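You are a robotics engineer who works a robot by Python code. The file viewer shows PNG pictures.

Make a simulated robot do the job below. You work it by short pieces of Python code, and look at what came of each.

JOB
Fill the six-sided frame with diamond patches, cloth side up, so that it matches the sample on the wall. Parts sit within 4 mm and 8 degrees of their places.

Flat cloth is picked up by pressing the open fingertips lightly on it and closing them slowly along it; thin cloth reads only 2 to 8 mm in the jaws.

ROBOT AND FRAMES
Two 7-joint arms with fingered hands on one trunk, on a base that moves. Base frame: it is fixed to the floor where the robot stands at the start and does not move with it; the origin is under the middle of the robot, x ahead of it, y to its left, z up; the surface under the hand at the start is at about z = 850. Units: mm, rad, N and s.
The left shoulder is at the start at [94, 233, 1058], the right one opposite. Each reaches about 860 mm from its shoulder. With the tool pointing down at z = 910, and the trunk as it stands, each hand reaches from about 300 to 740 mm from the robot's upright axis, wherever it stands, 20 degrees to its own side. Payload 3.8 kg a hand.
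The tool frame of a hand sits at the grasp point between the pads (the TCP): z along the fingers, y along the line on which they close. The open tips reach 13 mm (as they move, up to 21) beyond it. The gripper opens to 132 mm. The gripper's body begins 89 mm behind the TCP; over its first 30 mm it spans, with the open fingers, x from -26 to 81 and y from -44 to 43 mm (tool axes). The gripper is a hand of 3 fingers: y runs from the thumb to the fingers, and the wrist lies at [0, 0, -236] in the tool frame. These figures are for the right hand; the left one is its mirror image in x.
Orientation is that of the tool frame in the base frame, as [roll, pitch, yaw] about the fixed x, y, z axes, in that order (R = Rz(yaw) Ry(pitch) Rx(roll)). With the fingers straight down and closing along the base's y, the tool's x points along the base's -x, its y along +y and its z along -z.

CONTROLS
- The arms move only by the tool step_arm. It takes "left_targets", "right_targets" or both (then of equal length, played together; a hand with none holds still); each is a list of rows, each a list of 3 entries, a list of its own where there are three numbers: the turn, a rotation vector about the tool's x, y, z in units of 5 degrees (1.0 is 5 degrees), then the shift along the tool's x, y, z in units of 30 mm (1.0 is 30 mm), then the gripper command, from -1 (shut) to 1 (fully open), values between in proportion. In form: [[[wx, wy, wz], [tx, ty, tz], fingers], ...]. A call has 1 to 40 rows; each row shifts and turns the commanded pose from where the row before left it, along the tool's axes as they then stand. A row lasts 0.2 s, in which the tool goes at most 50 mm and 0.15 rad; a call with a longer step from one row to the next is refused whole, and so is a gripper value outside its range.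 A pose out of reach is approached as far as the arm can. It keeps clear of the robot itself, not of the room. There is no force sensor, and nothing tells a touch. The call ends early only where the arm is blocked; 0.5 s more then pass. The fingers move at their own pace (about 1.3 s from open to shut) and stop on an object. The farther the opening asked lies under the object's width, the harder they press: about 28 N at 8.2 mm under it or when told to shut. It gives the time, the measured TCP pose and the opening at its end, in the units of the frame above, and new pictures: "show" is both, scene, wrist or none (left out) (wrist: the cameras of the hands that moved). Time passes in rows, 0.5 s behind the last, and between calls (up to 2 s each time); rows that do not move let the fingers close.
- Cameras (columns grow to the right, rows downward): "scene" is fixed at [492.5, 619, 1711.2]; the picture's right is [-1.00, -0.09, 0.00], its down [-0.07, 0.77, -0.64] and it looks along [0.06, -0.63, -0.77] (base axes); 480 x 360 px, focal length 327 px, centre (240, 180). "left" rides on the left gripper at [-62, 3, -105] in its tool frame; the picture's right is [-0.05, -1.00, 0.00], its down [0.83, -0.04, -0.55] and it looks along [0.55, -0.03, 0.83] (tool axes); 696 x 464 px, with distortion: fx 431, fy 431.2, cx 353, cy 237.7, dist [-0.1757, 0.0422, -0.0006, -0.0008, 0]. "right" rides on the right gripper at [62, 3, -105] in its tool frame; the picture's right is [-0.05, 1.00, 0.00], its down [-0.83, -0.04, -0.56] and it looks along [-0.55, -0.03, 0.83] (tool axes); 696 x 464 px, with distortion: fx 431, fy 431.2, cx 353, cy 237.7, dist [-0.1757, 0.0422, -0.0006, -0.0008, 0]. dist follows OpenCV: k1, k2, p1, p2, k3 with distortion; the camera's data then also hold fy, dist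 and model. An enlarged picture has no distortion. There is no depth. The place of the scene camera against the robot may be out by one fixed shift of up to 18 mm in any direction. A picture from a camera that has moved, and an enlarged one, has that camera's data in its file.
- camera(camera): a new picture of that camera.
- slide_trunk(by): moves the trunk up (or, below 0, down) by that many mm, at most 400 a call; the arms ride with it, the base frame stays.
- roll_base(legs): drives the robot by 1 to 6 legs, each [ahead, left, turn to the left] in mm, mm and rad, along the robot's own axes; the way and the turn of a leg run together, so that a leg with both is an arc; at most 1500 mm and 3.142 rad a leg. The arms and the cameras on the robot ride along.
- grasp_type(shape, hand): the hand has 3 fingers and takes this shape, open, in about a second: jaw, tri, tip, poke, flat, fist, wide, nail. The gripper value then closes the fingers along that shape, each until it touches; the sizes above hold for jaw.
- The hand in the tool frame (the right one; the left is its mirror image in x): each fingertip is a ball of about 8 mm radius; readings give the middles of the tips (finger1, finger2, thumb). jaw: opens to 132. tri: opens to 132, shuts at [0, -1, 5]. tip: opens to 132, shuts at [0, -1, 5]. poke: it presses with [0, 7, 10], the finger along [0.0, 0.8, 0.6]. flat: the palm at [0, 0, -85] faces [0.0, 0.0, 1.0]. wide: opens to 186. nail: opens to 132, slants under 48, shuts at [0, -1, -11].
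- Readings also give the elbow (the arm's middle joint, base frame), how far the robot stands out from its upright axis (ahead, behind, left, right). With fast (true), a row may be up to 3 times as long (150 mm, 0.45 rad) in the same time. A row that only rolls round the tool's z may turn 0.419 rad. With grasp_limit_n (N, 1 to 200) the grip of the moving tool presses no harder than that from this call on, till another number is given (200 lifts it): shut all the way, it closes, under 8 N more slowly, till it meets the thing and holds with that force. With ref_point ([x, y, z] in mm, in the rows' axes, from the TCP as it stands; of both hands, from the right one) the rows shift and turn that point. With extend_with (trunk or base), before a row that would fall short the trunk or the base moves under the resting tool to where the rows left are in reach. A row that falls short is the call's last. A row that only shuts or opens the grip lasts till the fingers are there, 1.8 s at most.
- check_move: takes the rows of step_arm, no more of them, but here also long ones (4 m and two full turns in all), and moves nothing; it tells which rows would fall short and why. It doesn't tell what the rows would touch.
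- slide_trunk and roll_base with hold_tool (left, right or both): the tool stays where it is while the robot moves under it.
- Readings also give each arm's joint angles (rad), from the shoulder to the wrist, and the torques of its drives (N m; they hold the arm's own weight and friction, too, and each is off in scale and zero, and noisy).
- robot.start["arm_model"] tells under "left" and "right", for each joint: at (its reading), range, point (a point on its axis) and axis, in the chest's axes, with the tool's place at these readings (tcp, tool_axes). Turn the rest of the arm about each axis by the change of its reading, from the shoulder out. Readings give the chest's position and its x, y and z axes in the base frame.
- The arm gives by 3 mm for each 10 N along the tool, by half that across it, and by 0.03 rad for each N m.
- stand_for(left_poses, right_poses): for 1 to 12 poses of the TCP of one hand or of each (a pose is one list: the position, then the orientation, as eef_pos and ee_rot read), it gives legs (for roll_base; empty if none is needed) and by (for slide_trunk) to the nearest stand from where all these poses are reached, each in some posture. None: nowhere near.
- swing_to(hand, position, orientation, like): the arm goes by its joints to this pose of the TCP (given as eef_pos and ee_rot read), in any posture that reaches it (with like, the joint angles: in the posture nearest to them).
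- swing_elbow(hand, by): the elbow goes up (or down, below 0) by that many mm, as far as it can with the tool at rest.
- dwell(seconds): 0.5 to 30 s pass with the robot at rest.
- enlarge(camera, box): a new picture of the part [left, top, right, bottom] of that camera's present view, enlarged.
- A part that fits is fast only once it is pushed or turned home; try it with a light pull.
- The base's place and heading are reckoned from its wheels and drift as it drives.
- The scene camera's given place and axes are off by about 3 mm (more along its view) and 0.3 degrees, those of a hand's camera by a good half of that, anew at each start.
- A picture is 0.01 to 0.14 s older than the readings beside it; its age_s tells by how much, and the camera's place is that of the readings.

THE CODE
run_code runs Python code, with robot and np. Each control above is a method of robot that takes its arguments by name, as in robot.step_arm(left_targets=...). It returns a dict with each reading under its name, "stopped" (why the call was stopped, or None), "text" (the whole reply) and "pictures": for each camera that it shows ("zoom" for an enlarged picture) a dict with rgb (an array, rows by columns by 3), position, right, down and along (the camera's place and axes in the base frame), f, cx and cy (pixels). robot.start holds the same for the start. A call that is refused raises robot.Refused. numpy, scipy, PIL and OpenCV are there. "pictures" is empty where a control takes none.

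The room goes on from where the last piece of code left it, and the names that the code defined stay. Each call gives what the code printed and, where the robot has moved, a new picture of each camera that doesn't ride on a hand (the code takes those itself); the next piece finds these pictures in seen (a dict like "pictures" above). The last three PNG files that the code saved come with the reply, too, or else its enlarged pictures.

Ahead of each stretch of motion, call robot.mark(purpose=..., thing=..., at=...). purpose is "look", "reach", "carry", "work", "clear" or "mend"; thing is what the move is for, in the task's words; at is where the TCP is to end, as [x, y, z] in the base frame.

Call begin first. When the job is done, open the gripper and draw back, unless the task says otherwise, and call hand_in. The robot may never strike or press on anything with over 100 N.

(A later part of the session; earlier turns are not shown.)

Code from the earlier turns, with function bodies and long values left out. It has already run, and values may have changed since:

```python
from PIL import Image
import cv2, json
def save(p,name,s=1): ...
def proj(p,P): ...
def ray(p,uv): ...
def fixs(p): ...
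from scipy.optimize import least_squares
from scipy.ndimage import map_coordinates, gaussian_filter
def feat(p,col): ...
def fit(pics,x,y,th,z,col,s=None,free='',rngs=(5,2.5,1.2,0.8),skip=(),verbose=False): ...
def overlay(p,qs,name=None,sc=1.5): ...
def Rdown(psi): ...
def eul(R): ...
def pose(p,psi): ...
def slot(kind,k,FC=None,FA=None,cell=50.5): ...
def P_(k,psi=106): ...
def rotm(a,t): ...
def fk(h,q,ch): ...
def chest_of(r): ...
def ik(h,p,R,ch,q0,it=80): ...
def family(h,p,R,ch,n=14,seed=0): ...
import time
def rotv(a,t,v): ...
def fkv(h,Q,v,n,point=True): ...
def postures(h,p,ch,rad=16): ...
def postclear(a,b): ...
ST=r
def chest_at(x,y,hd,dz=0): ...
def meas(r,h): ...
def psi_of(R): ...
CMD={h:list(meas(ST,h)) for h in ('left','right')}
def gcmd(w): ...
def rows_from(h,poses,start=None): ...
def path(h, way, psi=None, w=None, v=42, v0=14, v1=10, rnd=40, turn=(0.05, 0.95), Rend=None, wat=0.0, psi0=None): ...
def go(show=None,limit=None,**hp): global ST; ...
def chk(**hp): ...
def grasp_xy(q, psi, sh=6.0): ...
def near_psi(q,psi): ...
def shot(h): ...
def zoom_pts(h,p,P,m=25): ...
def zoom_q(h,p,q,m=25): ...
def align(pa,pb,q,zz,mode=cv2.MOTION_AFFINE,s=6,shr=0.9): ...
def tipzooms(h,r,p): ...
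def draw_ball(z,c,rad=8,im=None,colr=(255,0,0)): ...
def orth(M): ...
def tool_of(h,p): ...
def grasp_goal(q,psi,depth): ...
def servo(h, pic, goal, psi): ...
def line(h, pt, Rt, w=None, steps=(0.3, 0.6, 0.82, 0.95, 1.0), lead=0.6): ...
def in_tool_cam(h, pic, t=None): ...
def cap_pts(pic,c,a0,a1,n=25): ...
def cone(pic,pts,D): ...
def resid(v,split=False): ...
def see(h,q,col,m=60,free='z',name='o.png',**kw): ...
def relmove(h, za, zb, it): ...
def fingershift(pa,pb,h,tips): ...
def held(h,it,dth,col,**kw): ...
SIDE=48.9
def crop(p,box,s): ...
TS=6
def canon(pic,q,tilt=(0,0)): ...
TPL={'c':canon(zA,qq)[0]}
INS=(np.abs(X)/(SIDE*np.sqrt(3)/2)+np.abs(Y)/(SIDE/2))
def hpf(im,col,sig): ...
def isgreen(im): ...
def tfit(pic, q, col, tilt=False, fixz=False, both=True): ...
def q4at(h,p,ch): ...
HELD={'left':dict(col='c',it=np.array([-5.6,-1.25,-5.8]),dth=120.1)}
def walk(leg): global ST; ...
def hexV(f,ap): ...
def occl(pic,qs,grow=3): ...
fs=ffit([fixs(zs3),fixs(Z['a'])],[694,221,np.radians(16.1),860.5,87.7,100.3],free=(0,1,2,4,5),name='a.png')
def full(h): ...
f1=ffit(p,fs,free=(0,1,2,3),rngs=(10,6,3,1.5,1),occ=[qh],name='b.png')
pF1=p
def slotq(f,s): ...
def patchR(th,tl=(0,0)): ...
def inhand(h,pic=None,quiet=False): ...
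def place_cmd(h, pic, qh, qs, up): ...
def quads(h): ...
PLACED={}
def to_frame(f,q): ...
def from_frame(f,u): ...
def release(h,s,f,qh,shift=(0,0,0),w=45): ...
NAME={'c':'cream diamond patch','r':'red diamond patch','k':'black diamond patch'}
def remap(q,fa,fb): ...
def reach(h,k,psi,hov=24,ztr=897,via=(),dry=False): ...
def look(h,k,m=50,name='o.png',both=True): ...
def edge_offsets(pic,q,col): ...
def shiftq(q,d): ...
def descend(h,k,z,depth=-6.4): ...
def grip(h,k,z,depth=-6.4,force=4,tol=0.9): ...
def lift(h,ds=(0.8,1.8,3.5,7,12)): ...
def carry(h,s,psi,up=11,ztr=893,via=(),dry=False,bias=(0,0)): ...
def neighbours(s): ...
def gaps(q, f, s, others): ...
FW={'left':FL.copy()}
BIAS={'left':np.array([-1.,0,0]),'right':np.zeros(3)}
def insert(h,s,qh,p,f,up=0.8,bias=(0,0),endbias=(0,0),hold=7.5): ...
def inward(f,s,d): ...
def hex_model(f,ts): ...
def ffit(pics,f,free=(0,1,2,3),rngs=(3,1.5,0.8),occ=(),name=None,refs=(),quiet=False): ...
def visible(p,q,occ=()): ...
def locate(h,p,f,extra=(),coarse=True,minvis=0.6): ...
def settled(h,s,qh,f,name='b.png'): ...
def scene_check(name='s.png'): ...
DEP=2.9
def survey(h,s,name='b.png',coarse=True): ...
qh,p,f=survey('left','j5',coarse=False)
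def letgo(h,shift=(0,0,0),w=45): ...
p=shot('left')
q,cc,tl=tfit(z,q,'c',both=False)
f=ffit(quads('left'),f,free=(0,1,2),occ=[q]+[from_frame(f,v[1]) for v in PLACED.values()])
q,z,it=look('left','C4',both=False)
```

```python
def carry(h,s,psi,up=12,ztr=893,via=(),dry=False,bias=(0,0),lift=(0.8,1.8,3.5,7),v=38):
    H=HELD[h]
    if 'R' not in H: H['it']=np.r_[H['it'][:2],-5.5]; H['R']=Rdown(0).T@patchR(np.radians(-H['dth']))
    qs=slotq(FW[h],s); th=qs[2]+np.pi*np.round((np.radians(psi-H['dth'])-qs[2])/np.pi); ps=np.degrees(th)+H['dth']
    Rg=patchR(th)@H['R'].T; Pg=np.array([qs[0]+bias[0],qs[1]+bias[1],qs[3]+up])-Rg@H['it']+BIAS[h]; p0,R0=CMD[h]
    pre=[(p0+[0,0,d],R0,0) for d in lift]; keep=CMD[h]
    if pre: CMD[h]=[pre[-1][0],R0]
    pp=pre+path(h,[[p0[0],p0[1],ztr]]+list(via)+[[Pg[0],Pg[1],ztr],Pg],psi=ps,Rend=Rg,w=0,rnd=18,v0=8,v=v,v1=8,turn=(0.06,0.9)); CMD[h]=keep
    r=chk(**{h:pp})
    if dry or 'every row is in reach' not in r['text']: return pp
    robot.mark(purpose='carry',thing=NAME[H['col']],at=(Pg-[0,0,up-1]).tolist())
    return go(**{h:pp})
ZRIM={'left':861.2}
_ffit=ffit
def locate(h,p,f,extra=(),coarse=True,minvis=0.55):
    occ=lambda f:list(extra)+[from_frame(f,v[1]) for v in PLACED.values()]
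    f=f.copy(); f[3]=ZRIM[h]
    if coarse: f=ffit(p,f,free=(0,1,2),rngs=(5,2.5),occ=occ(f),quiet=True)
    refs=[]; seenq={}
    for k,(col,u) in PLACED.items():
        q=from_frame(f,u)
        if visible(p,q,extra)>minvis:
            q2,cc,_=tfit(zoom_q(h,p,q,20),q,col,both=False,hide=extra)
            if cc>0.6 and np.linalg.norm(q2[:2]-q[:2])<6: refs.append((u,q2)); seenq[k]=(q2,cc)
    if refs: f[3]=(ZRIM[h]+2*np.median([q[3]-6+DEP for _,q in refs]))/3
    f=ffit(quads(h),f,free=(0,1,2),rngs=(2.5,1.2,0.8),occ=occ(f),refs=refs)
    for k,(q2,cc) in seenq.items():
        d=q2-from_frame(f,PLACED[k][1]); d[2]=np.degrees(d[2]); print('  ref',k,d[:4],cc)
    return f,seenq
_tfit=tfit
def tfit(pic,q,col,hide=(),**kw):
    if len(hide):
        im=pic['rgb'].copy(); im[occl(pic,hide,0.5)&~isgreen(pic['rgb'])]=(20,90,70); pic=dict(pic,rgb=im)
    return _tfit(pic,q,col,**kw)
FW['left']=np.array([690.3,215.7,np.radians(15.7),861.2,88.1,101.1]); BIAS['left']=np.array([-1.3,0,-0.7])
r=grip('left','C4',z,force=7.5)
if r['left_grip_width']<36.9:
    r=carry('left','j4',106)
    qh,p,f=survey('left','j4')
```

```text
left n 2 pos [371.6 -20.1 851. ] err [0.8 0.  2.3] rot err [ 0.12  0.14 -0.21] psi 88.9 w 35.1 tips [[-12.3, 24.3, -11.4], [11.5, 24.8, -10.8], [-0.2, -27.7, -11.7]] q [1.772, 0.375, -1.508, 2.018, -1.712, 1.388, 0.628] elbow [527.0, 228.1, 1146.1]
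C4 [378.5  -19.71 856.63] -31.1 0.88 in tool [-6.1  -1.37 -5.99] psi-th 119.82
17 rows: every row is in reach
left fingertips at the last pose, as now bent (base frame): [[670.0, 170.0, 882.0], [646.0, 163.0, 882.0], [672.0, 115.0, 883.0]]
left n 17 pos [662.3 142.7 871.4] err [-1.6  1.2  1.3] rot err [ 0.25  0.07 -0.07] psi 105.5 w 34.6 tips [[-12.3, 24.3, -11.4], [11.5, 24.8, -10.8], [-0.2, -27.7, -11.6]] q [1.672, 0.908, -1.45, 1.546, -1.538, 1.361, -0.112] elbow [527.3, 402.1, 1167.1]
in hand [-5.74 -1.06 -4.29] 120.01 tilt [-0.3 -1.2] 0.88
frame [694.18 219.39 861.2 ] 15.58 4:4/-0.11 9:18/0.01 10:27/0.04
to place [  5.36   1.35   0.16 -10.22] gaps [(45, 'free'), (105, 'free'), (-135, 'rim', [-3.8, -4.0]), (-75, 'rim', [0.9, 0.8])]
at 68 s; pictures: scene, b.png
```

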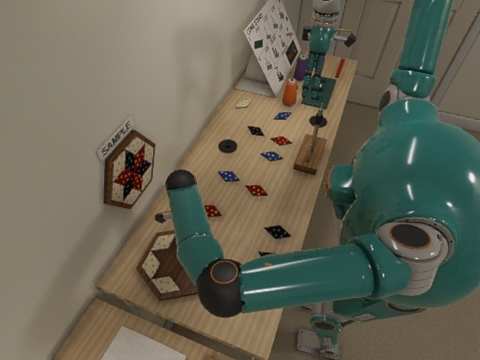

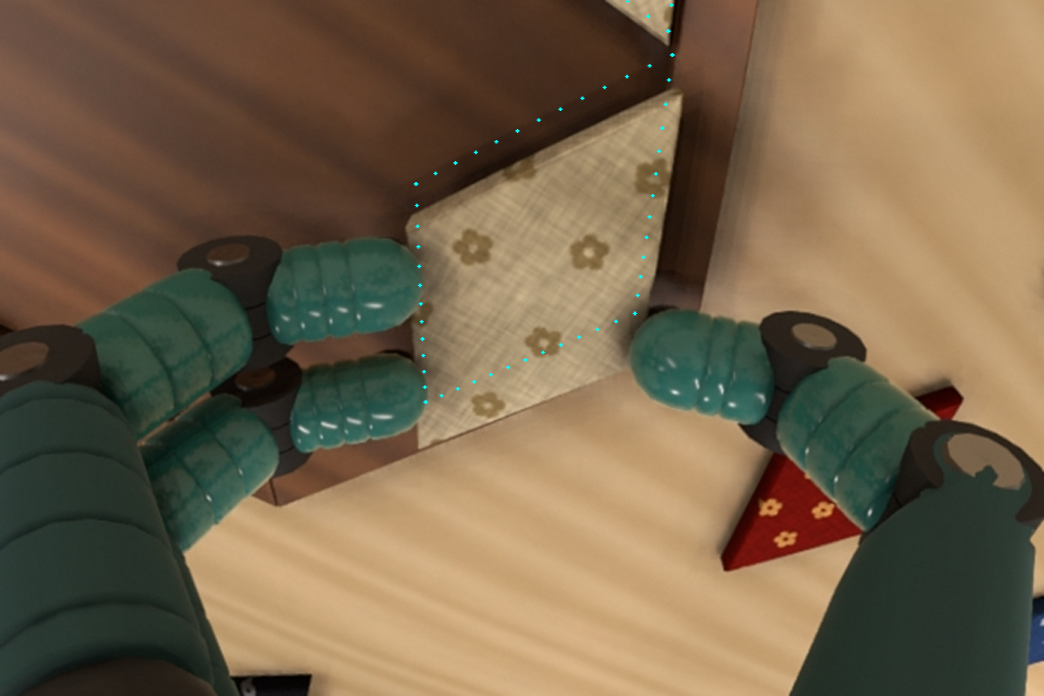

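```python
def drawall(pic,f,qs=(),sc=1.0):
    im=overlay(pic,qs,sc=sc); P,_,_=hex_model(f,np.linspace(0,1,41))
    for uv in proj(pic,P)*sc-.5:
        if np.isfinite(uv).all() and np.abs(uv).max()<5000: cv2.circle(im,(int(uv[0]*16),int(uv[1]*16)),16,(255,255,0),-1,cv2.LINE_AA,4)
    return im
oth=[from_frame(f,v[1]) for v in PLACED.values()]
za=robot.enlarge(camera='left',box=[380,0,530,100])['pictures']['zoom']; zb=robot.enlarge(camera='left',box=[150,260,300,360])['pictures']['zoom']
Image.fromarray(np.hstack([drawall(za,f,oth),drawall(zb,f,oth)])).save('a.png')
print(p['position'],tool_of('left',p)[0],meas(ST,'left')[0],CMD['left'][0])
f_=ffit([za,zb]+quads('left'),f,free=(0,1,2,3),occ=[qh]+oth,rngs=(4,2,1.2,0.8)); print((slotq(f_,'j4')-qh)[:4])
```

```text
[722.9 161.5 975.3] [664.03 143.75 870.22] [662.3 142.7 871.4] [663.93 141.54 870.1 ]
frame [692.13 217.47 857.24] 15.49 2:4/-0.21 4:18/-0.19 8:5/-0.04 9:34/0.02 10:40/0.06 15:19/0.02
[  3.19  -0.54   6.28 -14.18]
at 68 s; pictures: a.png
```

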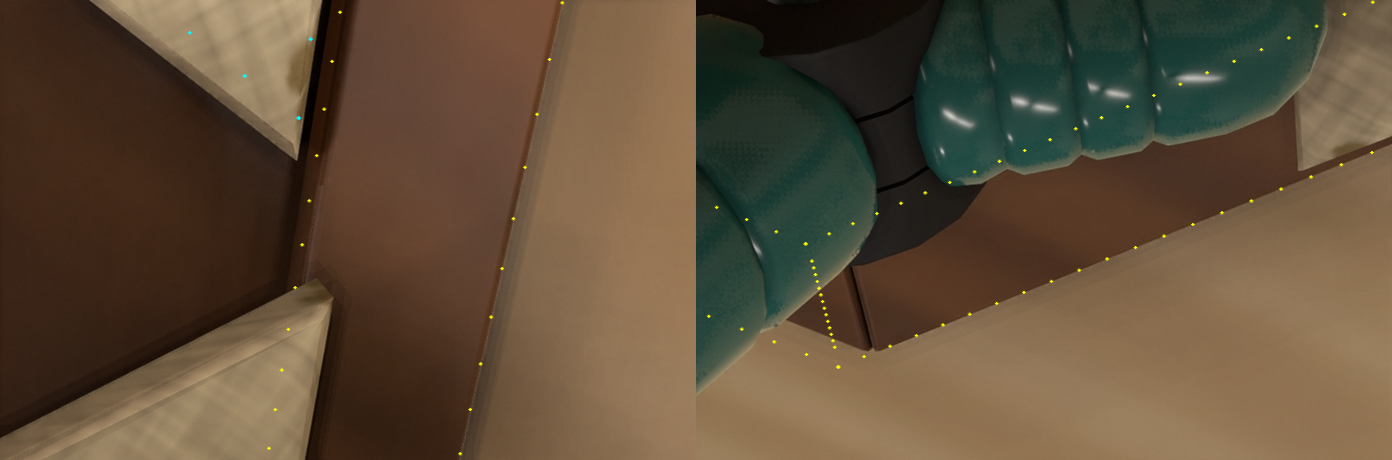

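```python
def ffit(pics,f,free=(0,1,2,3),rngs=(3,1.5,0.8),occ=(),name=None,refs=(),quiet=False):
    if isinstance(pics,dict): pics=[pics]
    f=np.array(f,float); f0=f.copy(); idx=list(free); ts=np.linspace(0.03,0.97,48)
    F=[gaussian_filter(np.log(p['rgb'].astype(float)[...,:2].sum(-1)+10),0.8) for p in pics]; O=[occl(p,occ,1.5) for p in pics]
    C=[3*np.log((gaussian_filter(p['rgb'][...,1].astype(float),1.0)+3)/(gaussian_filter(p['rgb'][...,0].astype(float),1.0)+3)) for p in pics]
    for rng in rngs:
        obs=[]
        for p,im,ci,oc in zip(pics,F,C,O):
            P,N,ids=hex_model(f,ts); ds=np.linspace(-rng,rng,41); h=0.25*max(1,np.linalg.norm(P[0]-p['position'])/p['f']*3)
            def smp(dd,im=im,o=1):
                uv=np.nan_to_num(proj(p,P[:,None]+N[:,None]*dd[None,:,None]),nan=-99)-0.5; return map_coordinates(im,[uv[...,1],uv[...,0]],order=o,cval=np.nan)
            gl=smp(ds+h)-smp(ds-h); gc=smp(ds+h*1.3,ci)-smp(ds-h*1.3,ci)
            g=np.where((ids<6)[:,None],gl,np.where((ids<12)[:,None],gc+0.4*np.minimum(gl,np.maximum(gc,0)*2),np.minimum(smp(ds+0.9),smp(ds-0.9))-smp(ds)))
            bad=np.isnan(g)|(np.nan_to_num(smp(ds,oc.astype(float),0),nan=1)>.5); ok=bad.mean(1)<0.25; g=np.where(bad,0,g)
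            face=((p['position']-P)*N).sum(1); ok&=(ids<6)|(ids>=12)|(face<-3); g=g*ok[:,None]
            gs=np.vstack([gaussian_filter(g[ids==i],(1.5,0.5),mode='nearest') for i in range(18)]); k=gs.argmax(1); ok&=(k>0)&(k<40)&(gs.max(1)>0.05)
            bias=np.where((ids<6)&(face<0),0.25,0.0)
            obs.append((p,np.nan_to_num(proj(p,P+N*(ds[k]-bias)[:,None])),ok))
        def res(v,pri=True):
            ff=f.copy(); ff[idx]=v; P,N,ids=hex_model(ff,ts); out=[]
            for p,uv,ok in obs:
                if not ok.any(): continue
                d=ray(p,uv[ok]); o=p['position']; Q=o+d*((P[ok][:,2:3]-o[2])/d[:,2:3]); out.append(((Q-P[ok])*N[ok]).sum(1))
            if pri:
                out.append(np.tile((ff-f0)[:4]*[.02,.02,3,.04],3))
                for u,qm in refs:
                    d=from_frame(ff,u)-qm; d[2]=(d[2]+np.pi/2)%np.pi-np.pi/2; out.append(np.tile(d[:4]*[.7,.7,15,0.4],12))
            return np.concatenate(out)
        f[idx]=least_squares(res,f[idx],loss='cauchy',f_scale=max(0.3,rng/3),x_scale=np.array([1,1,.02,1,1,1])[idx]).x
    e=res(f[idx],False); I=np.concatenate([ids[ok] for _,_,ok in obs])
    if not quiet: print('frame',f[[0,1,3]],np.degrees(f[2]).round(2),' '.join(f'{i}:{(I==i).sum()}/{np.median(e[I==i]):.2f}' for i in np.unique(I)))
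    return f
def locate(h,p,f,extra=(),coarse=True,minvis=0.5):
    occ=lambda f:list(extra)+[from_frame(f,v[1]) for v in PLACED.values()]
    f=f.copy(); f[3]=ZRIM[h]; Q=quads(h)
    f=ffit(Q,f,rngs=(5,4,2.5) if coarse else (3,2),occ=occ(f),quiet=True)
    refs=[]; seenq={}
    for k,(col,u) in PLACED.items():
        q=from_frame(f,u)
        if visible(p,q,extra)>minvis:
            q2,cc,_=tfit(zoom_q(h,p,q,20),q,col,both=False,hide=extra)
            if cc>0.6 and np.linalg.norm(q2[:2]-q[:2])<6: refs.append((u,q2)); seenq[k]=(q2,cc)
    f=ffit(Q,f,rngs=(2.5,1.2,0.8),occ=occ(f),refs=refs)
    for k,(q2,cc) in seenq.items():
        d=q2-from_frame(f,PLACED[k][1]); d[2]=np.degrees(d[2]); print('  ref',k,d[:4],cc)
    return f,seenq
ZRIM['left']=860.2
FW['left']=np.array([691,216,np.radians(15.7),860.2,88.1,101.1])
qh,p,f=survey('left','j4',name=None)
oth=[from_frame(f,v[1]) for v in PLACED.values()]
Image.fromarray(np.hstack([drawall(za,f,oth),drawall(zb,f,oth)])).save('a.png')
print('first view refit:'); ffit(pF1,f1,occ=[np.r_[701,294,np.radians(166),938,SIDE]],free=(0,1,2,3,4))
```

```text
in hand [-5.76 -1.06 -4.31] 120.0 tilt [-0.3 -1.2] 0.88
frame [692.27 217.53 857.31] 15.5 2:5/-0.02 4:10/-0.03 8:7/-0.02 9:18/0.03 10:28/0.03 15:9/0.02
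to place [  3.34  -0.49   0.07 -14.13] gaps [(45, 'free'), (105, 'free'), (-135, 'rim', [-1.2, -1.2]), (-75, 'rim', [2.1, 2.1])]
first view refit:
frame [690.79 215.73 860.61] 15.92 0:27/0.06 1:11/0.27 2:41/-0.04 3:22/0.00 4:38/0.18 5:35/-0.26 7:16/0.23 8:42/-0.13 9:24/-0.07 10:35/0.22 11:18/-0.08 13:14/-0.24 15:14/0.15
at 68 s; pictures: a.png
```

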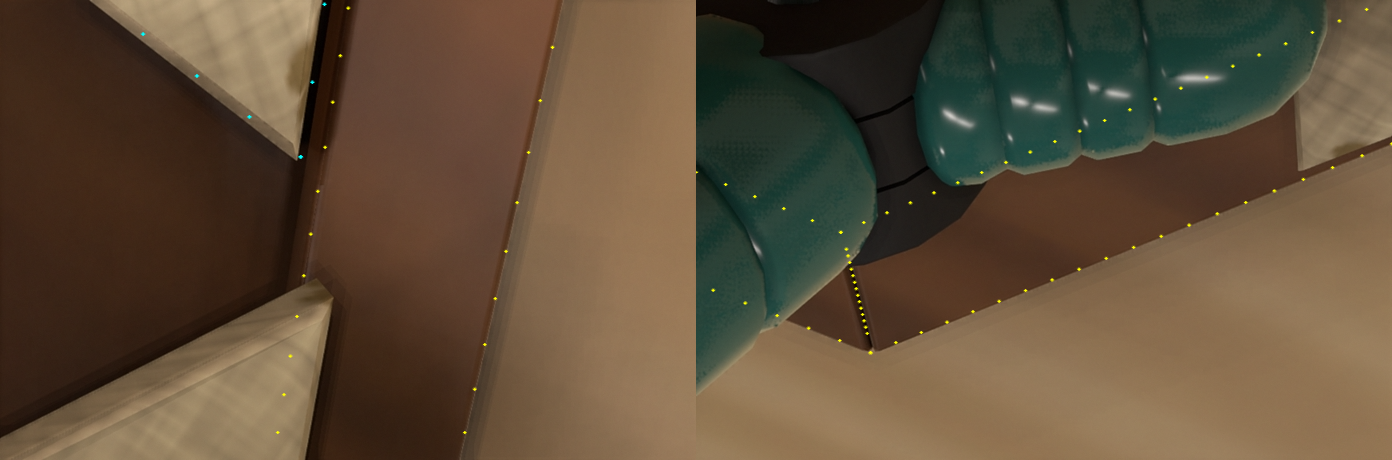

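```python
r=insert('left','j4',qh,p,f,bias=inward(f,'j4',0.7),up=0.8,hold=8.5)
qh,p,f=survey('left','j4')
```

```text
to go [  3.34  -0.49 -13.33] turn 0.07
left n 4 pos [668.1 142.6 861.1] err [0.8 1.5 4.4] rot err [-0.09 -0.5  -0.08] psi 105.6 w 35.2 tips [[-11.6, 26.3, -9.8], [12.4, 26.4, -10.8], [-0.2, -27.7, -11.6]] q [1.66, 0.887, -1.464, 1.525, -1.567, 1.347, -0.108] elbow [525.8, 398.8, 1163.7]
in hand [-5.69 -0.64 -4.09] 120.24 tilt [ 0.2 -0.1] 0.84
frame [691.47 217.57 860.38] 15.57 2:1/-0.50 3:23/0.11 4:9/0.03 8:5/-0.09 9:50/-0.01 10:24/0.02 15:14/0.04
to place [-0.8  -0.65  0.42 -0.02] gaps [(45, 'free'), (105, 'free'), (-135, 'rim', [2.1, 1.7]), (-75, 'rim', [1.3, 0.9])]
at 69 s; pictures: scene, b.png
```

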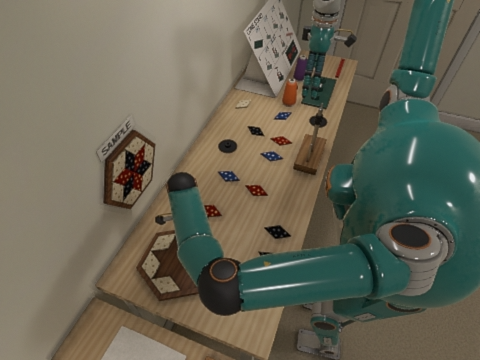

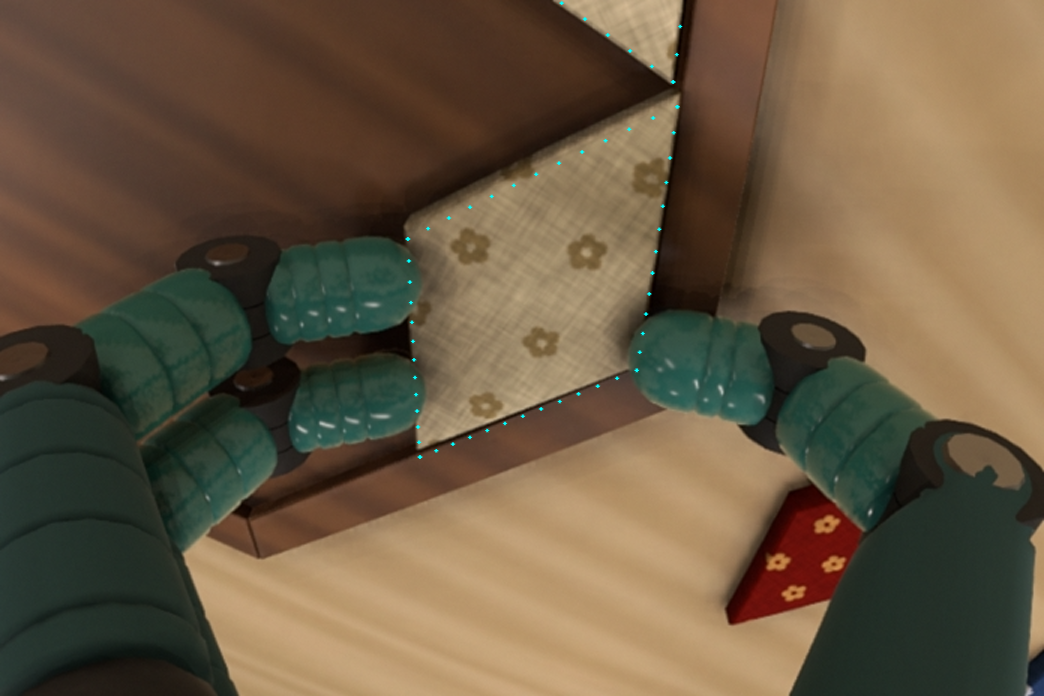

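```python
print(p['age_s'],ST['left_joint torques'])
p0,R0=CMD['left']; Rn=rotm(np.array([0,0,1.]),np.radians(0.3))@R0
r=go(left=[(p0+[0,0,3.0],R0,0),(p0+[-0.7,-0.6,3.9],Rn,0),(p0+[-0.7,-0.6,3.9],Rn,0)])
qh,p,f=survey('left','j4',coarse=False)
```

```text
0.117 [13.45, 4.55, 5.23, -0.84, 0.05, -0.51, 0.05]
left n 3 pos [666.  140.7 861.3] err [-0.6  0.2  0.7] rot err [ 0.05 -0.16  0.14] psi 105.9 w 34.2 tips [[-12.3, 25.4, -10.0], [11.7, 24.9, -9.8], [-0.2, -27.7, -11.6]] q [1.663, 0.887, -1.463, 1.531, -1.566, 1.351, -0.096] elbow [528.7, 398.9, 1162.4]
in hand [-5.71 -0.53 -4.15] 120.15 tilt [ 0.1 -0.7] 0.86
frame [690.58 216.63 860.84] 15.94 3:24/-0.05 4:9/0.03 8:5/-0.09 9:49/-0.00 10:25/-0.04 15:14/0.03
to place [-0.18  0.13  0.14 -0.24] gaps [(46, 'free'), (106, 'free'), (-134, 'rim', [0.9, 0.8]), (-74, 'rim', [0.6, 0.5])]
at 70 s; pictures: scene, b.png
```

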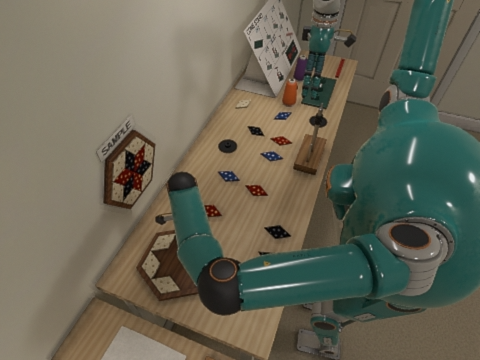

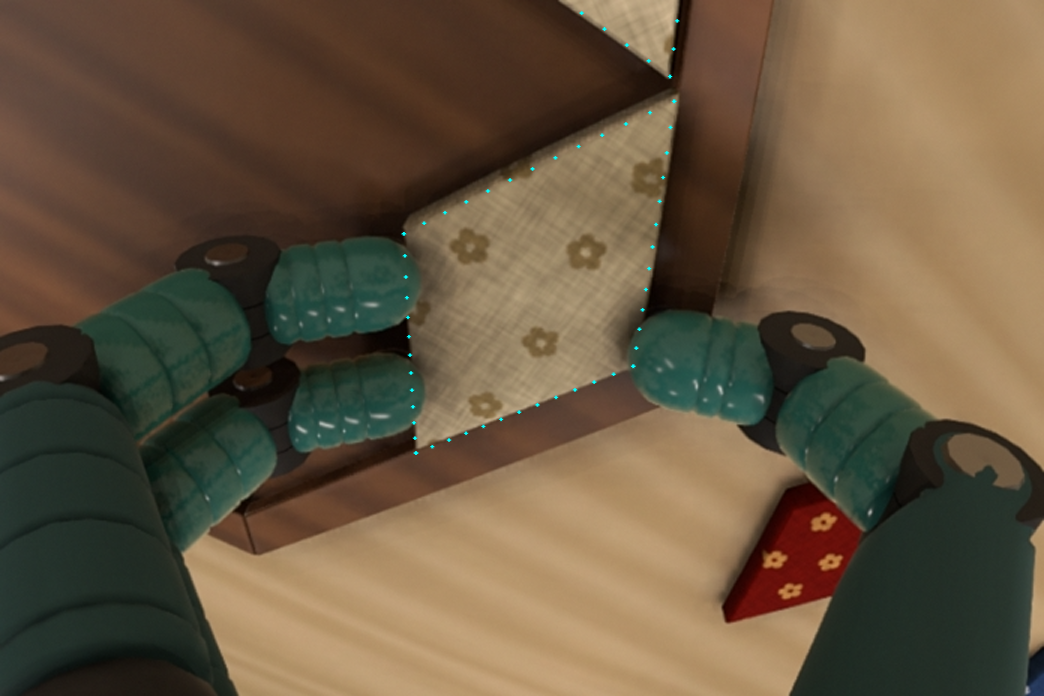

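```python
def settled(h,s,qh,name='a.png'):
    col=HELD[h]['col']; p=shot(h); z=zoom_q(h,p,qh,70); q,cc,tl=tfit(z,qh,col,tilt=True,both=False); q,cc,_=tfit(z,q,col,both=False)
    f,sq=locate(h,p,FW[h],extra=[q],coarse=False); d=q-slotq(f,s); d[2]=np.degrees((d[2]+np.pi/2)%np.pi-np.pi/2)
    oth={k:from_frame(f,v[1]) for k,v in PLACED.items()}
    print('placed',s,'off (x,y,deg,z)',d[:4],'tilt',tl,cc,'gaps',gaps(q,f,s,oth)); PLACED[s]=(col,to_frame(f,q)); FW[h]=f
    if name: save(z,name,1.5)
    return f,q
r=letgo('left'); f,q=settled('left','j4',qh)
_path=path
def path(h,way,**kw):
    pp=_path(h,way,**kw); a=pp[-2][0] if len(pp)>1 else CMD[h][0]; b,R,w=pp[-1]
    return pp[:-1]+[(b+(a-b)*0.15,R,w),pp[-1]]
RS=43.8
r=reach('left','K2',105)
q,z,it=look('left','K2')
```

```text
left n 1 pos [667.2 141.3 862.3] err [0.6 0.8 1.7] rot err [ 0.01 -0.23  0.02] psi 105.9 w 46.9 tips [[-12.8, 30.1, -10.5], [11.3, 30.3, -10.3], [0.1, -32.5, -11.9]] q [1.663, 0.887, -1.463, 1.529, -1.566, 1.353, -0.096] elbow [527.7, 395.3, 1163.2]
frame [690.89 217.99 860.75] 15.63 2:1/-0.51 3:24/-0.06 4:9/0.04 8:5/-0.07 9:52/-0.01 10:23/0.05 15:14/0.04 16:2/0.08
placed j4 off (x,y,deg,z) [ 0.25 -0.29  0.59  0.13] tilt [-0.4  0.3] 0.93 gaps [(46, 'free'), (106, 'free'), (-134, 'rim', [0.3, 0.9]), (-74, 'rim', [0.3, 0.8])]
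12 rows: every row is in reach
left fingertips at the last pose, as now bent (base frame): [[413.0, 128.0, 891.0], [390.0, 121.0, 891.0], [418.0, 64.0, 893.0]]
left n 12 pos [408.3  95.2 882.7] err [-0.3  0.9  2.2] rot err [ 0.29  0.14 -0.04] psi 105.0 w 49.1 tips [[-12.8, 30.1, -10.5], [12.4, 31.8, -9.2], [-0.2, -32.9, -11.9]] q [1.731, 0.791, -1.473, 2.328, -1.682, 1.395, 0.801] elbow [534.0, 360.5, 1175.0]
K2 [416.65  96.02 855.9 ] -15.0 (0.01, 120) in tool [-6.72 -1.25 25.38] psi-th 119.91
at 74 s; pictures: scene, a.png, o.png
```

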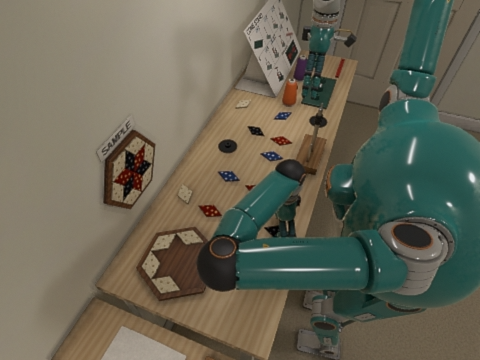

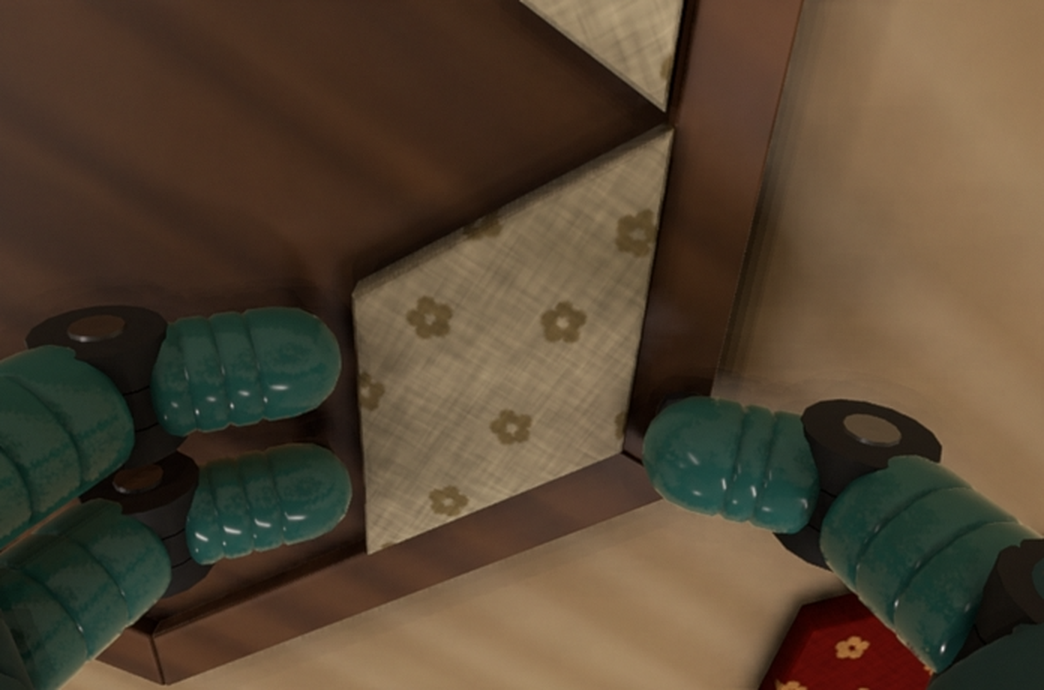

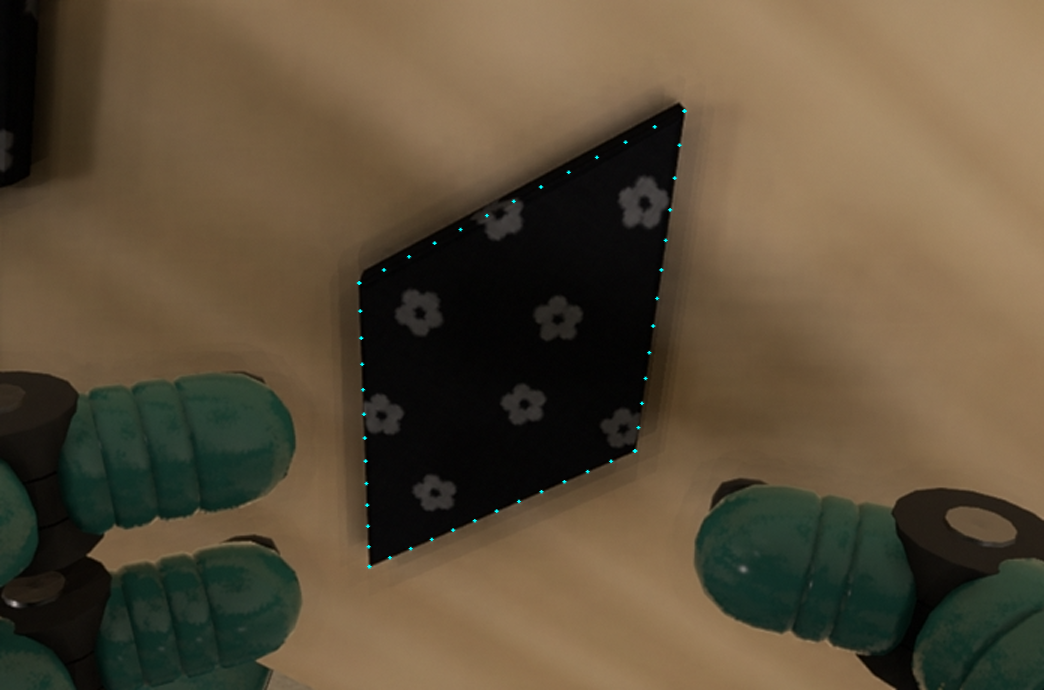

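```python
def make_tpl(col,z,q):
    q2,e=fit(z,*q[:4],col,s=49.4,free='z',rngs=(1.5,0.8,0.6)); q2[3]+=1.15; q2[4]=SIDE; print('template',col,q2,e); TPL[col]=canon(z,q2)[0]
make_tpl('k',z,q)
q,z,it=look('left','K2',name=None,both=False)
r=descend('left','K2',z,depth=-6.5)
q,z,it=look('left','K2',both=False)
print(fit(z,*q[:4],'k',s=49.4,free='z',rngs=(2,1,0.6)))
def scene_check(name='s.png',minvis=0.5):
    zsn=fixs(robot.enlarge(camera='scene',box=[132,222,226,304])['pictures']['zoom'])
    occ=[from_frame(fs,v[1]) for v in PLACED.values()]; f=ffit(zsn,fs,free=(0,1,2),occ=occ,rngs=(3,2,1.5)); out={}
    for k,(col,u) in PLACED.items():
        q0=from_frame(f,u); q,cc,_=tfit(zsn,q0,col,fixz=True,both=False); d=q-slotq(f,k); d[2]=np.degrees((d[2]+np.pi/2)%np.pi-np.pi/2)
        if cc>0.7: out[k]=q
        print(k,cc,'off place',d[:3],'vs hand cam',(q-q0)[:2],round(np.degrees(q[2]-q0[2]),2))
    if name: save(zsn,name,2)
    return f,out
_=scene_check()
```

```text
template k [416.13  95.85  -0.26 855.72  48.9 ] (0.02, 120)
K2 [416.1   95.87 855.72] -15.0 1.0 in tool [-6.14 -1.26 25.56] psi-th 119.92
left n 4 pos [410.6  94.8 850.1] err [1.8 0.8 1.7] rot err [-0.02  0.16 -0.18] psi 105.0 w 49.1 tips [[-12.8, 30.1, -10.5], [12.4, 31.8, -9.2], [-0.2, -32.9, -11.9]] q [1.665, 0.77, -1.524, 2.306, -1.785, 1.368, 0.798] elbow [536.8, 358.3, 1154.1]
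K2 [415.54  97.43 856.16] -15.1 0.99 in tool [-4.83 -0.16 -6.88] psi-th 119.94
(array([415.58,  97.45,  -0.26, 855.15,  49.4 ]), (0.01, 120))
frame [694.22 221.29 860.5 ] 16.04 0:17/0.18 1:23/-0.16 2:3/0.36 3:14/-0.10 4:1/-0.24 9:33/-0.01 10:48/-0.14 11:48/-0.12 12:14/0.26 13:14/0.32 14:14/-0.45 16:14/-0.33 17:14/0.34
j1 0.92 off place [ 0.41 -1.11 -0.1 ] vs hand cam [ 0.89 -0.26] 0.06
j0 0.92 off place [-1.14 -0.1   0.01] vs hand cam [-0.05 -0.05] 0.11
j5 0.91 off place [ 0.13  1.26 -0.11] vs hand cam [-0.23 -0.19] -0.32
j4 0.93 off place [ 0.37 -0.47  0.24] vs hand cam [ 0.12 -0.18] -0.35
at 75 s; pictures: scene, o.png, s.png
```

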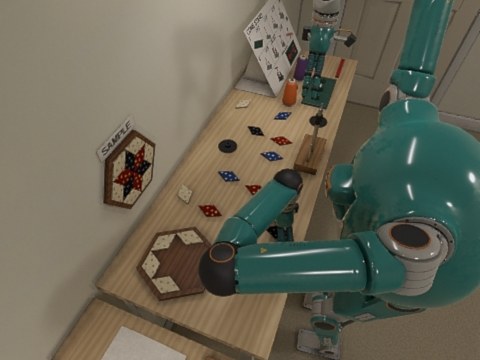

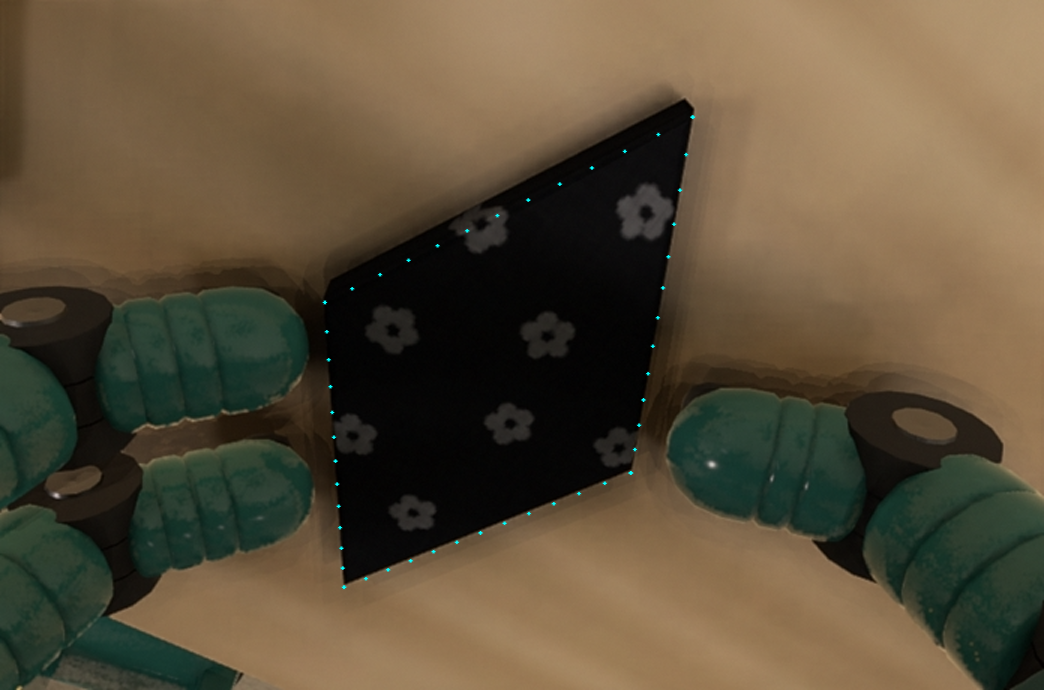

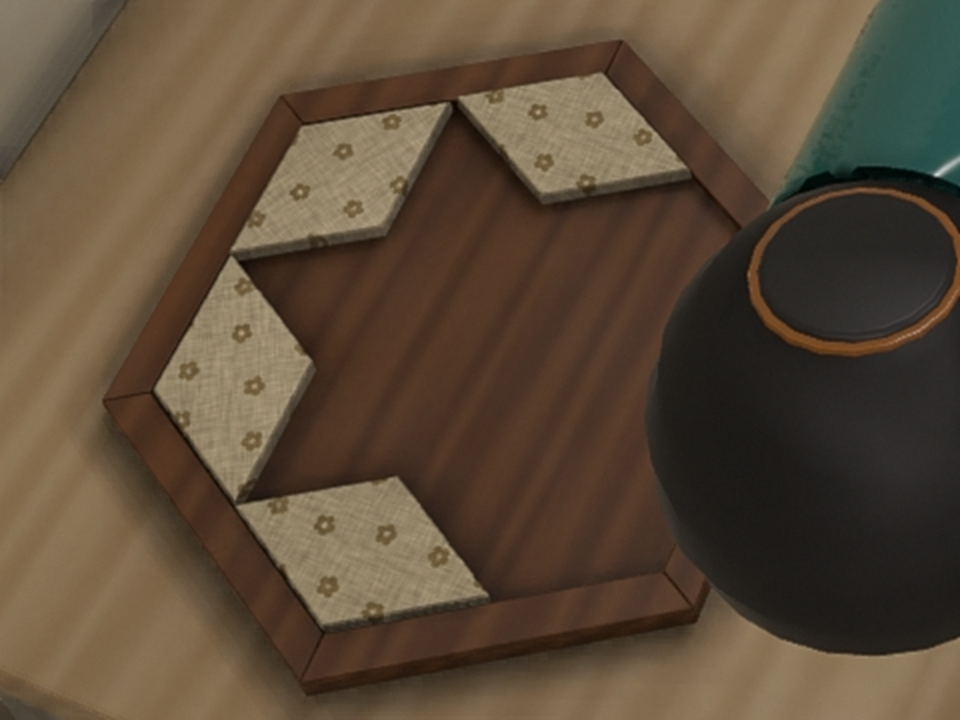

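```python
fsn,outq=_
for k,qv in outq.items():
    u=to_frame(fsn,qv); u0=PLACED[k][1]; w=0.9 if k=='j1' else 0.5; PLACED[k]=(PLACED[k][0],u0+w*np.r_[(u-u0)[:3],0])
ZRIM['left']=860.6; FW['left']=np.array([690.9,216.5,np.radians(15.75),860.6,88.1,101.1]); BIAS['left']=np.array([-0.5,-0.5,-0.7])
RS=44.0
r=grip('left','K2',z,force=7.5)
if r['left_grip_width']<36.9:
    r=carry('left','k0',106,bias=inward(FW['left'],'k0',2))
    qh,p,f=survey('left','k0')
```

```text
left n 1 pos [410.7  94.6 850.6] err [1.9 0.6 2.2] rot err [-0.05  0.27 -0.18] psi 105.0 w 36.3 tips [[-11.9, 24.7, -10.3], [12.3, 25.0, -11.6], [0.6, -27.9, -12.6]] q [1.667, 0.77, -1.522, 2.306, -1.784, 1.367, 0.798] elbow [536.8, 358.3, 1154.1]
K2 [416.18  95.34 856.46] -15.0 0.98 in tool [-4.95 -2.19 -6.67] psi-th 119.88
19 rows: every row is in reach
left fingertips at the last pose, as now bent (base frame): [[732.0, 234.0, 881.0], [708.0, 228.0, 881.0], [734.0, 180.0, 882.0]]
left n 19 pos [728.9 207.  871.3] err [3.1 0.6 1.8] rot err [ 0.23 -0.06 -0.41] psi 105.6 w 35.3 tips [[-11.9, 24.7, -10.3], [12.3, 25.0, -11.6], [0.6, -27.9, -12.6]] q [1.639, 0.949, -1.429, 1.309, -1.501, 1.374, -0.401] elbow [523.4, 417.0, 1162.6]
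in hand [-4.96 -1.12 -6.1 ] 120.18 tilt [ 0.5 -0.4] 0.98
frame [691.35 216.58 860.5 ] 15.58 0:14/0.28 2:42/-0.12 3:31/-0.26 5:17/-0.61 6:20/0.26 8:37/0.12 9:54/0.03 10:33/-0.02 11:30/0.05 15:14/-0.17 16:12/0.42 17:14/0.32
  ref j4 [-1.35 -0.67  0.05 -0.77] 0.92
to place [  0.7   -1.56   0.41 -13.42] gaps [(45, 'j0', [0.1, -0.2]), (105, 'free'), (-135, 'free'), (-75, 'j5', [1.9, 1.5])]
at 80 s; pictures: scene, b.png
```

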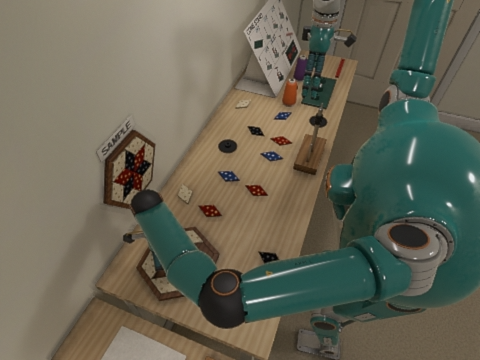

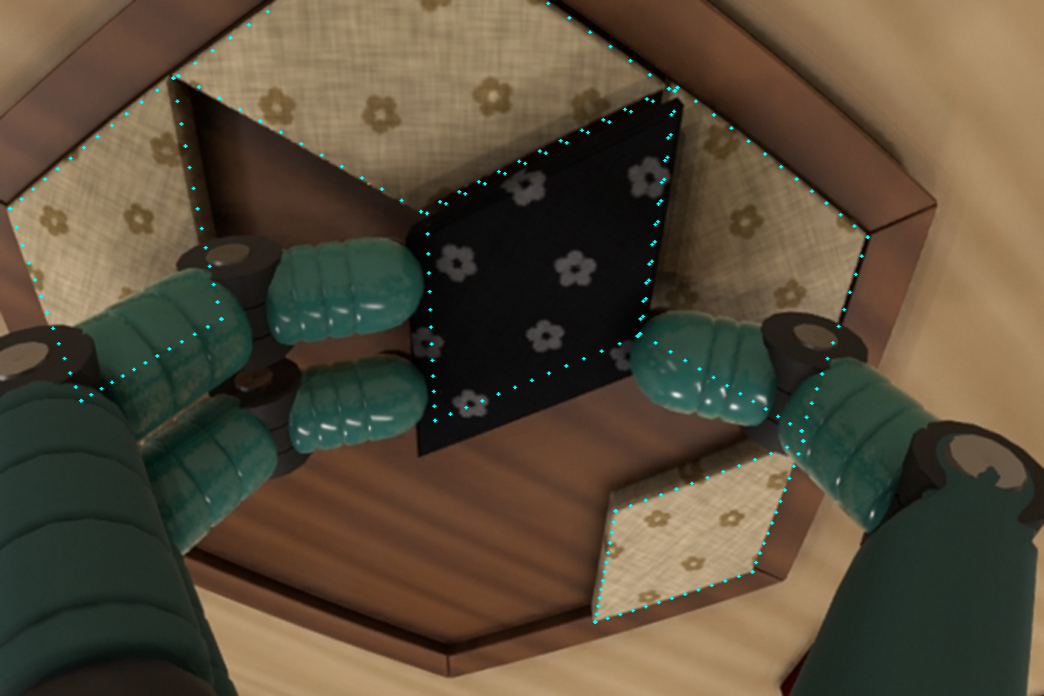

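```python
def gb(a,s): return cv2.GaussianBlur(a,(0,0),s)
def hpm(im,m,sig):
    im=im.astype(np.float32); g=np.log(im[...,2]+im[...,1]+25); m=m.astype(np.float32)
    return (gb(g*m,sig)/(gb(m,sig)+1e-4)-gb(g*m,14)/(gb(m,14)+1e-4))*m
def tfit(pic,q,col,tilt=False,fixz=False,both=True,hide=(),search=36):
    res=np.linalg.norm(np.r_[q[:2],q[3]]-pic['position'])/431; sig=max(1.2,0.3*res*TS) if pic['f']>600 else max(1.2,0.6*res*TS)
    good=~(occl(pic,hide,1.5)); good[:2]=good[-2:]=False; good[:,:2]=good[:,-2:]=False; good&=cv2.erode((pic['rgb'].max(-1)>0).astype(np.uint8),np.ones((5,5)))>0 if col!='k' else True
    gp=dict(pic,rgb=(good*255).astype(np.uint8)); val=lambda v,t=(0,0):canon(gp,v,t)[0]>250
    best=None; T4=hpm(TPL[col],INS<0.9,4)
    for flip in ((0,np.pi) if both else (0,)):
        for dth in (-0.05,-0.025,0,0.025,0.05):
            q1=np.array([q[0],q[1],q[2]+flip+dth,q[3]]); I=np.pad(hpm(canon(pic,q1)[0],(INS<0.86)&val(q1),4),search)
            cc=cv2.matchTemplate(I.astype(np.float32),T4.astype(np.float32),cv2.TM_CCORR); _,v,_,loc=cv2.minMaxLoc(cc)
            if best is None or v>best[0]:
                d=(np.array(loc)-search)/TS; c,s=np.cos(q1[2]),np.sin(q1[2]); best=(v,q1+[c*d[0]-s*d[1],s*d[0]+c*d[1],0,0])
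    v=np.r_[best[1],0,0]; idx=[0,1,2]+([] if fixz else [3])+([4,5] if tilt else []); st=np.array([.1,.1,.003,.3,.01,.01])
    for sg in (max(4,sig),sig):
        for _ in range(6):
            m=(INS<0.90)&val(v,v[4:])
            if m.sum()<3000: return np.r_[q[:4],SIDE],0.0,np.zeros(2)
            T=hpm(TPL[col],m,sg)[m]; I=hpm(canon(pic,v,v[4:])[0],m,sg)[m]; J=[]
            for i in idx:
                d=np.zeros(6); d[i]=st[i]; J.append((hpm(canon(pic,v+d,(v+d)[4:])[0],m,sg)[m]-hpm(canon(pic,v-d,(v-d)[4:])[0],m,sg)[m])/(2*st[i]))
            A=np.c_[np.array(J).T,-T,-np.ones(m.sum())]; w=np.ones(m.sum())
            for _ in range(2):
                x=np.linalg.lstsq(A*w[:,None],-I*w,rcond=None)[0]; e=A@x+I; w=1/np.sqrt(1+(e/(4*np.median(np.abs(e))+0.02))**2)
            v[idx]+=x[:len(idx)]
            if np.abs(x[:2]).max()<0.01: break
    return np.r_[v[:4],SIDE],round(float(np.corrcoef(I,T)[0,1]),2),np.degrees(v[4:]).round(1)
def locate(h,p,f,extra=(),coarse=True,minvis=0.33):
    occ=lambda f:list(extra)+[from_frame(f,v[1]) for v in PLACED.values()]
    f=f.copy(); f[3]=ZRIM[h]; Q=quads(h)
    f=ffit(Q,f,rngs=(5,4,2.5) if coarse else (3,2),occ=occ(f),quiet=True)
    refs=[]; seenq={}
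    for k,(col,u) in PLACED.items():
        q=from_frame(f,u); vis=visible(p,q,extra)
        if vis>minvis:
            q2,cc,_=tfit(zoom_q(h,p,q,20),q,col,both=False,hide=extra,search=24)
            if cc>0.7 and np.linalg.norm(q2[:2]-q[:2])<5 and abs(q2[3]-q[3])<5: refs.append((u,q2)); seenq[k]=(q2,cc,vis)
    f=ffit(Q,f,rngs=(2.5,1.2,0.8),occ=occ(f),refs=refs)
    for k,(q2,cc,vis) in seenq.items():
        q0=from_frame(f,PLACED[k][1]); o=p['position']; c=o+(np.r_[q2[:2],q2[3]]-o)*(q0[3]-o[2])/(q2[3]-o[2])
        print('  ref',k,'xy at model height',c[:2]-q0[:2],'deg',round(np.degrees(q2[2]-q0[2]),2),'dz',round(q2[3]-q0[3],2),cc,round(vis,2))
    return f,seenq
t0=time.time(); qh,p,f=survey('left','k0'); print(time.time()-t0)
```

```text
in hand [-4.98 -1.11 -6.16] 120.18 tilt [ 0.5 -0.3] 0.99
frame [691.43 216.73 860.6 ] 15.64 0:39/0.07 2:42/-0.25 3:31/-0.24 5:19/-0.64 6:20/0.09 7:10/0.66 8:37/-0.01 9:54/0.09 10:33/0.05 11:29/-0.01 15:14/-0.18 16:12/0.51 17:14/0.52
  ref j0 xy at model height [-0.46  0.8 ] deg 0.13 dz 0.97 0.93 0.87
  ref j4 xy at model height [-0.65 -0.22] deg 0.06 dz 0.38 0.97 0.99
to place [  0.77  -1.38   0.47 -13.38] gaps [(45, 'j0', [0.3, -0.1]), (105, 'free'), (-135, 'free'), (-75, 'j5', [1.7, 1.3])]
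23.32517981529236
at 80 s; pictures: b.png
```

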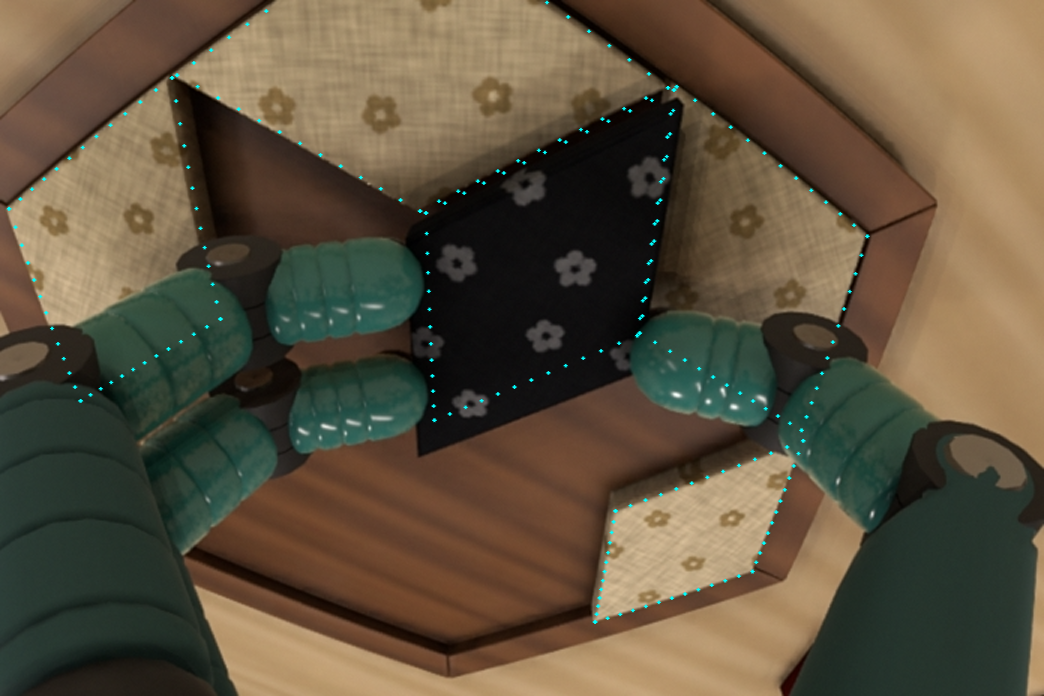

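```python
def up_for(h): return (-2.2-HELD[h]['it'][2])+0.6
def insert(h,s,qh,p,f,up=None,bias=(0,0),endbias=(0,0),hold=8.5):
    up=up_for(h) if up is None else up
    qs=slotq(f,s); pt,Rt=place_cmd(h,p,qh,qs,up); p0,R0=CMD[h]; b=np.r_[bias,0]; eb=np.r_[endbias,0]
    top=pt+b+[0,0,min(hold-up,p0[2]-pt[2])]
    rows=[(top,Rt,0),((top+pt+b)/2,Rt,0),(pt+b,Rt,0)]
    if np.linalg.norm(b-eb)>0.2: rows+=[(pt+(b+3*eb)/4,Rt,0)]
    return go(**{h:rows+[(pt+eb,Rt,0)]})
r=insert('left','k0',qh,p,f,bias=inward(f,'k0',3),endbias=inward(f,'k0',-1.3))
qh,p,f=survey('left','k0',coarse=False); save(zoom_q('left',p,qh,70),'a.png',1.5)
```

```text
to go [ 0.77 -1.38 -8.82] turn 0.47
left n 5 pos [728.  205.6 862.4] err [0.3 0.9 1.7] rot err [ 0.16 -0.01 -0.25] psi 106.1 w 35.4 tips [[-12.2, 26.4, -10.3], [12.1, 25.8, -11.5], [-0.3, -26.2, -13.0]] q [1.628, 0.93, -1.433, 1.283, -1.504, 1.37, -0.401] elbow [525.7, 411.5, 1158.3]
in hand [-5.02 -0.58 -6.27] 120.18 tilt [ 0.3 -1.2] 0.99
frame [691.35 217.49 860.5 ] 15.61 0:38/0.04 2:41/-0.33 3:31/-0.30 5:18/-0.43 6:14/0.07 7:6/0.32 8:34/0.07 9:54/0.03 10:33/0.03 11:29/0.04 15:14/-0.19 16:12/0.48 17:14/0.56
  ref j0 xy at model height [-0.28  0.54] deg 0.06 dz 0.73 0.95 0.9
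  ref j4 xy at model height [-0.56 -0.23] deg 0.04 dz 0.39 0.97 1.0
to place [ 0.57 -0.84  0.06 -4.43] gaps [(46, 'j0', [0.3, 0.3]), (106, 'free'), (-134, 'free'), (-74, 'j5', [1.0, 0.9])]
at 82 s; pictures: scene, b.png, a.png
```

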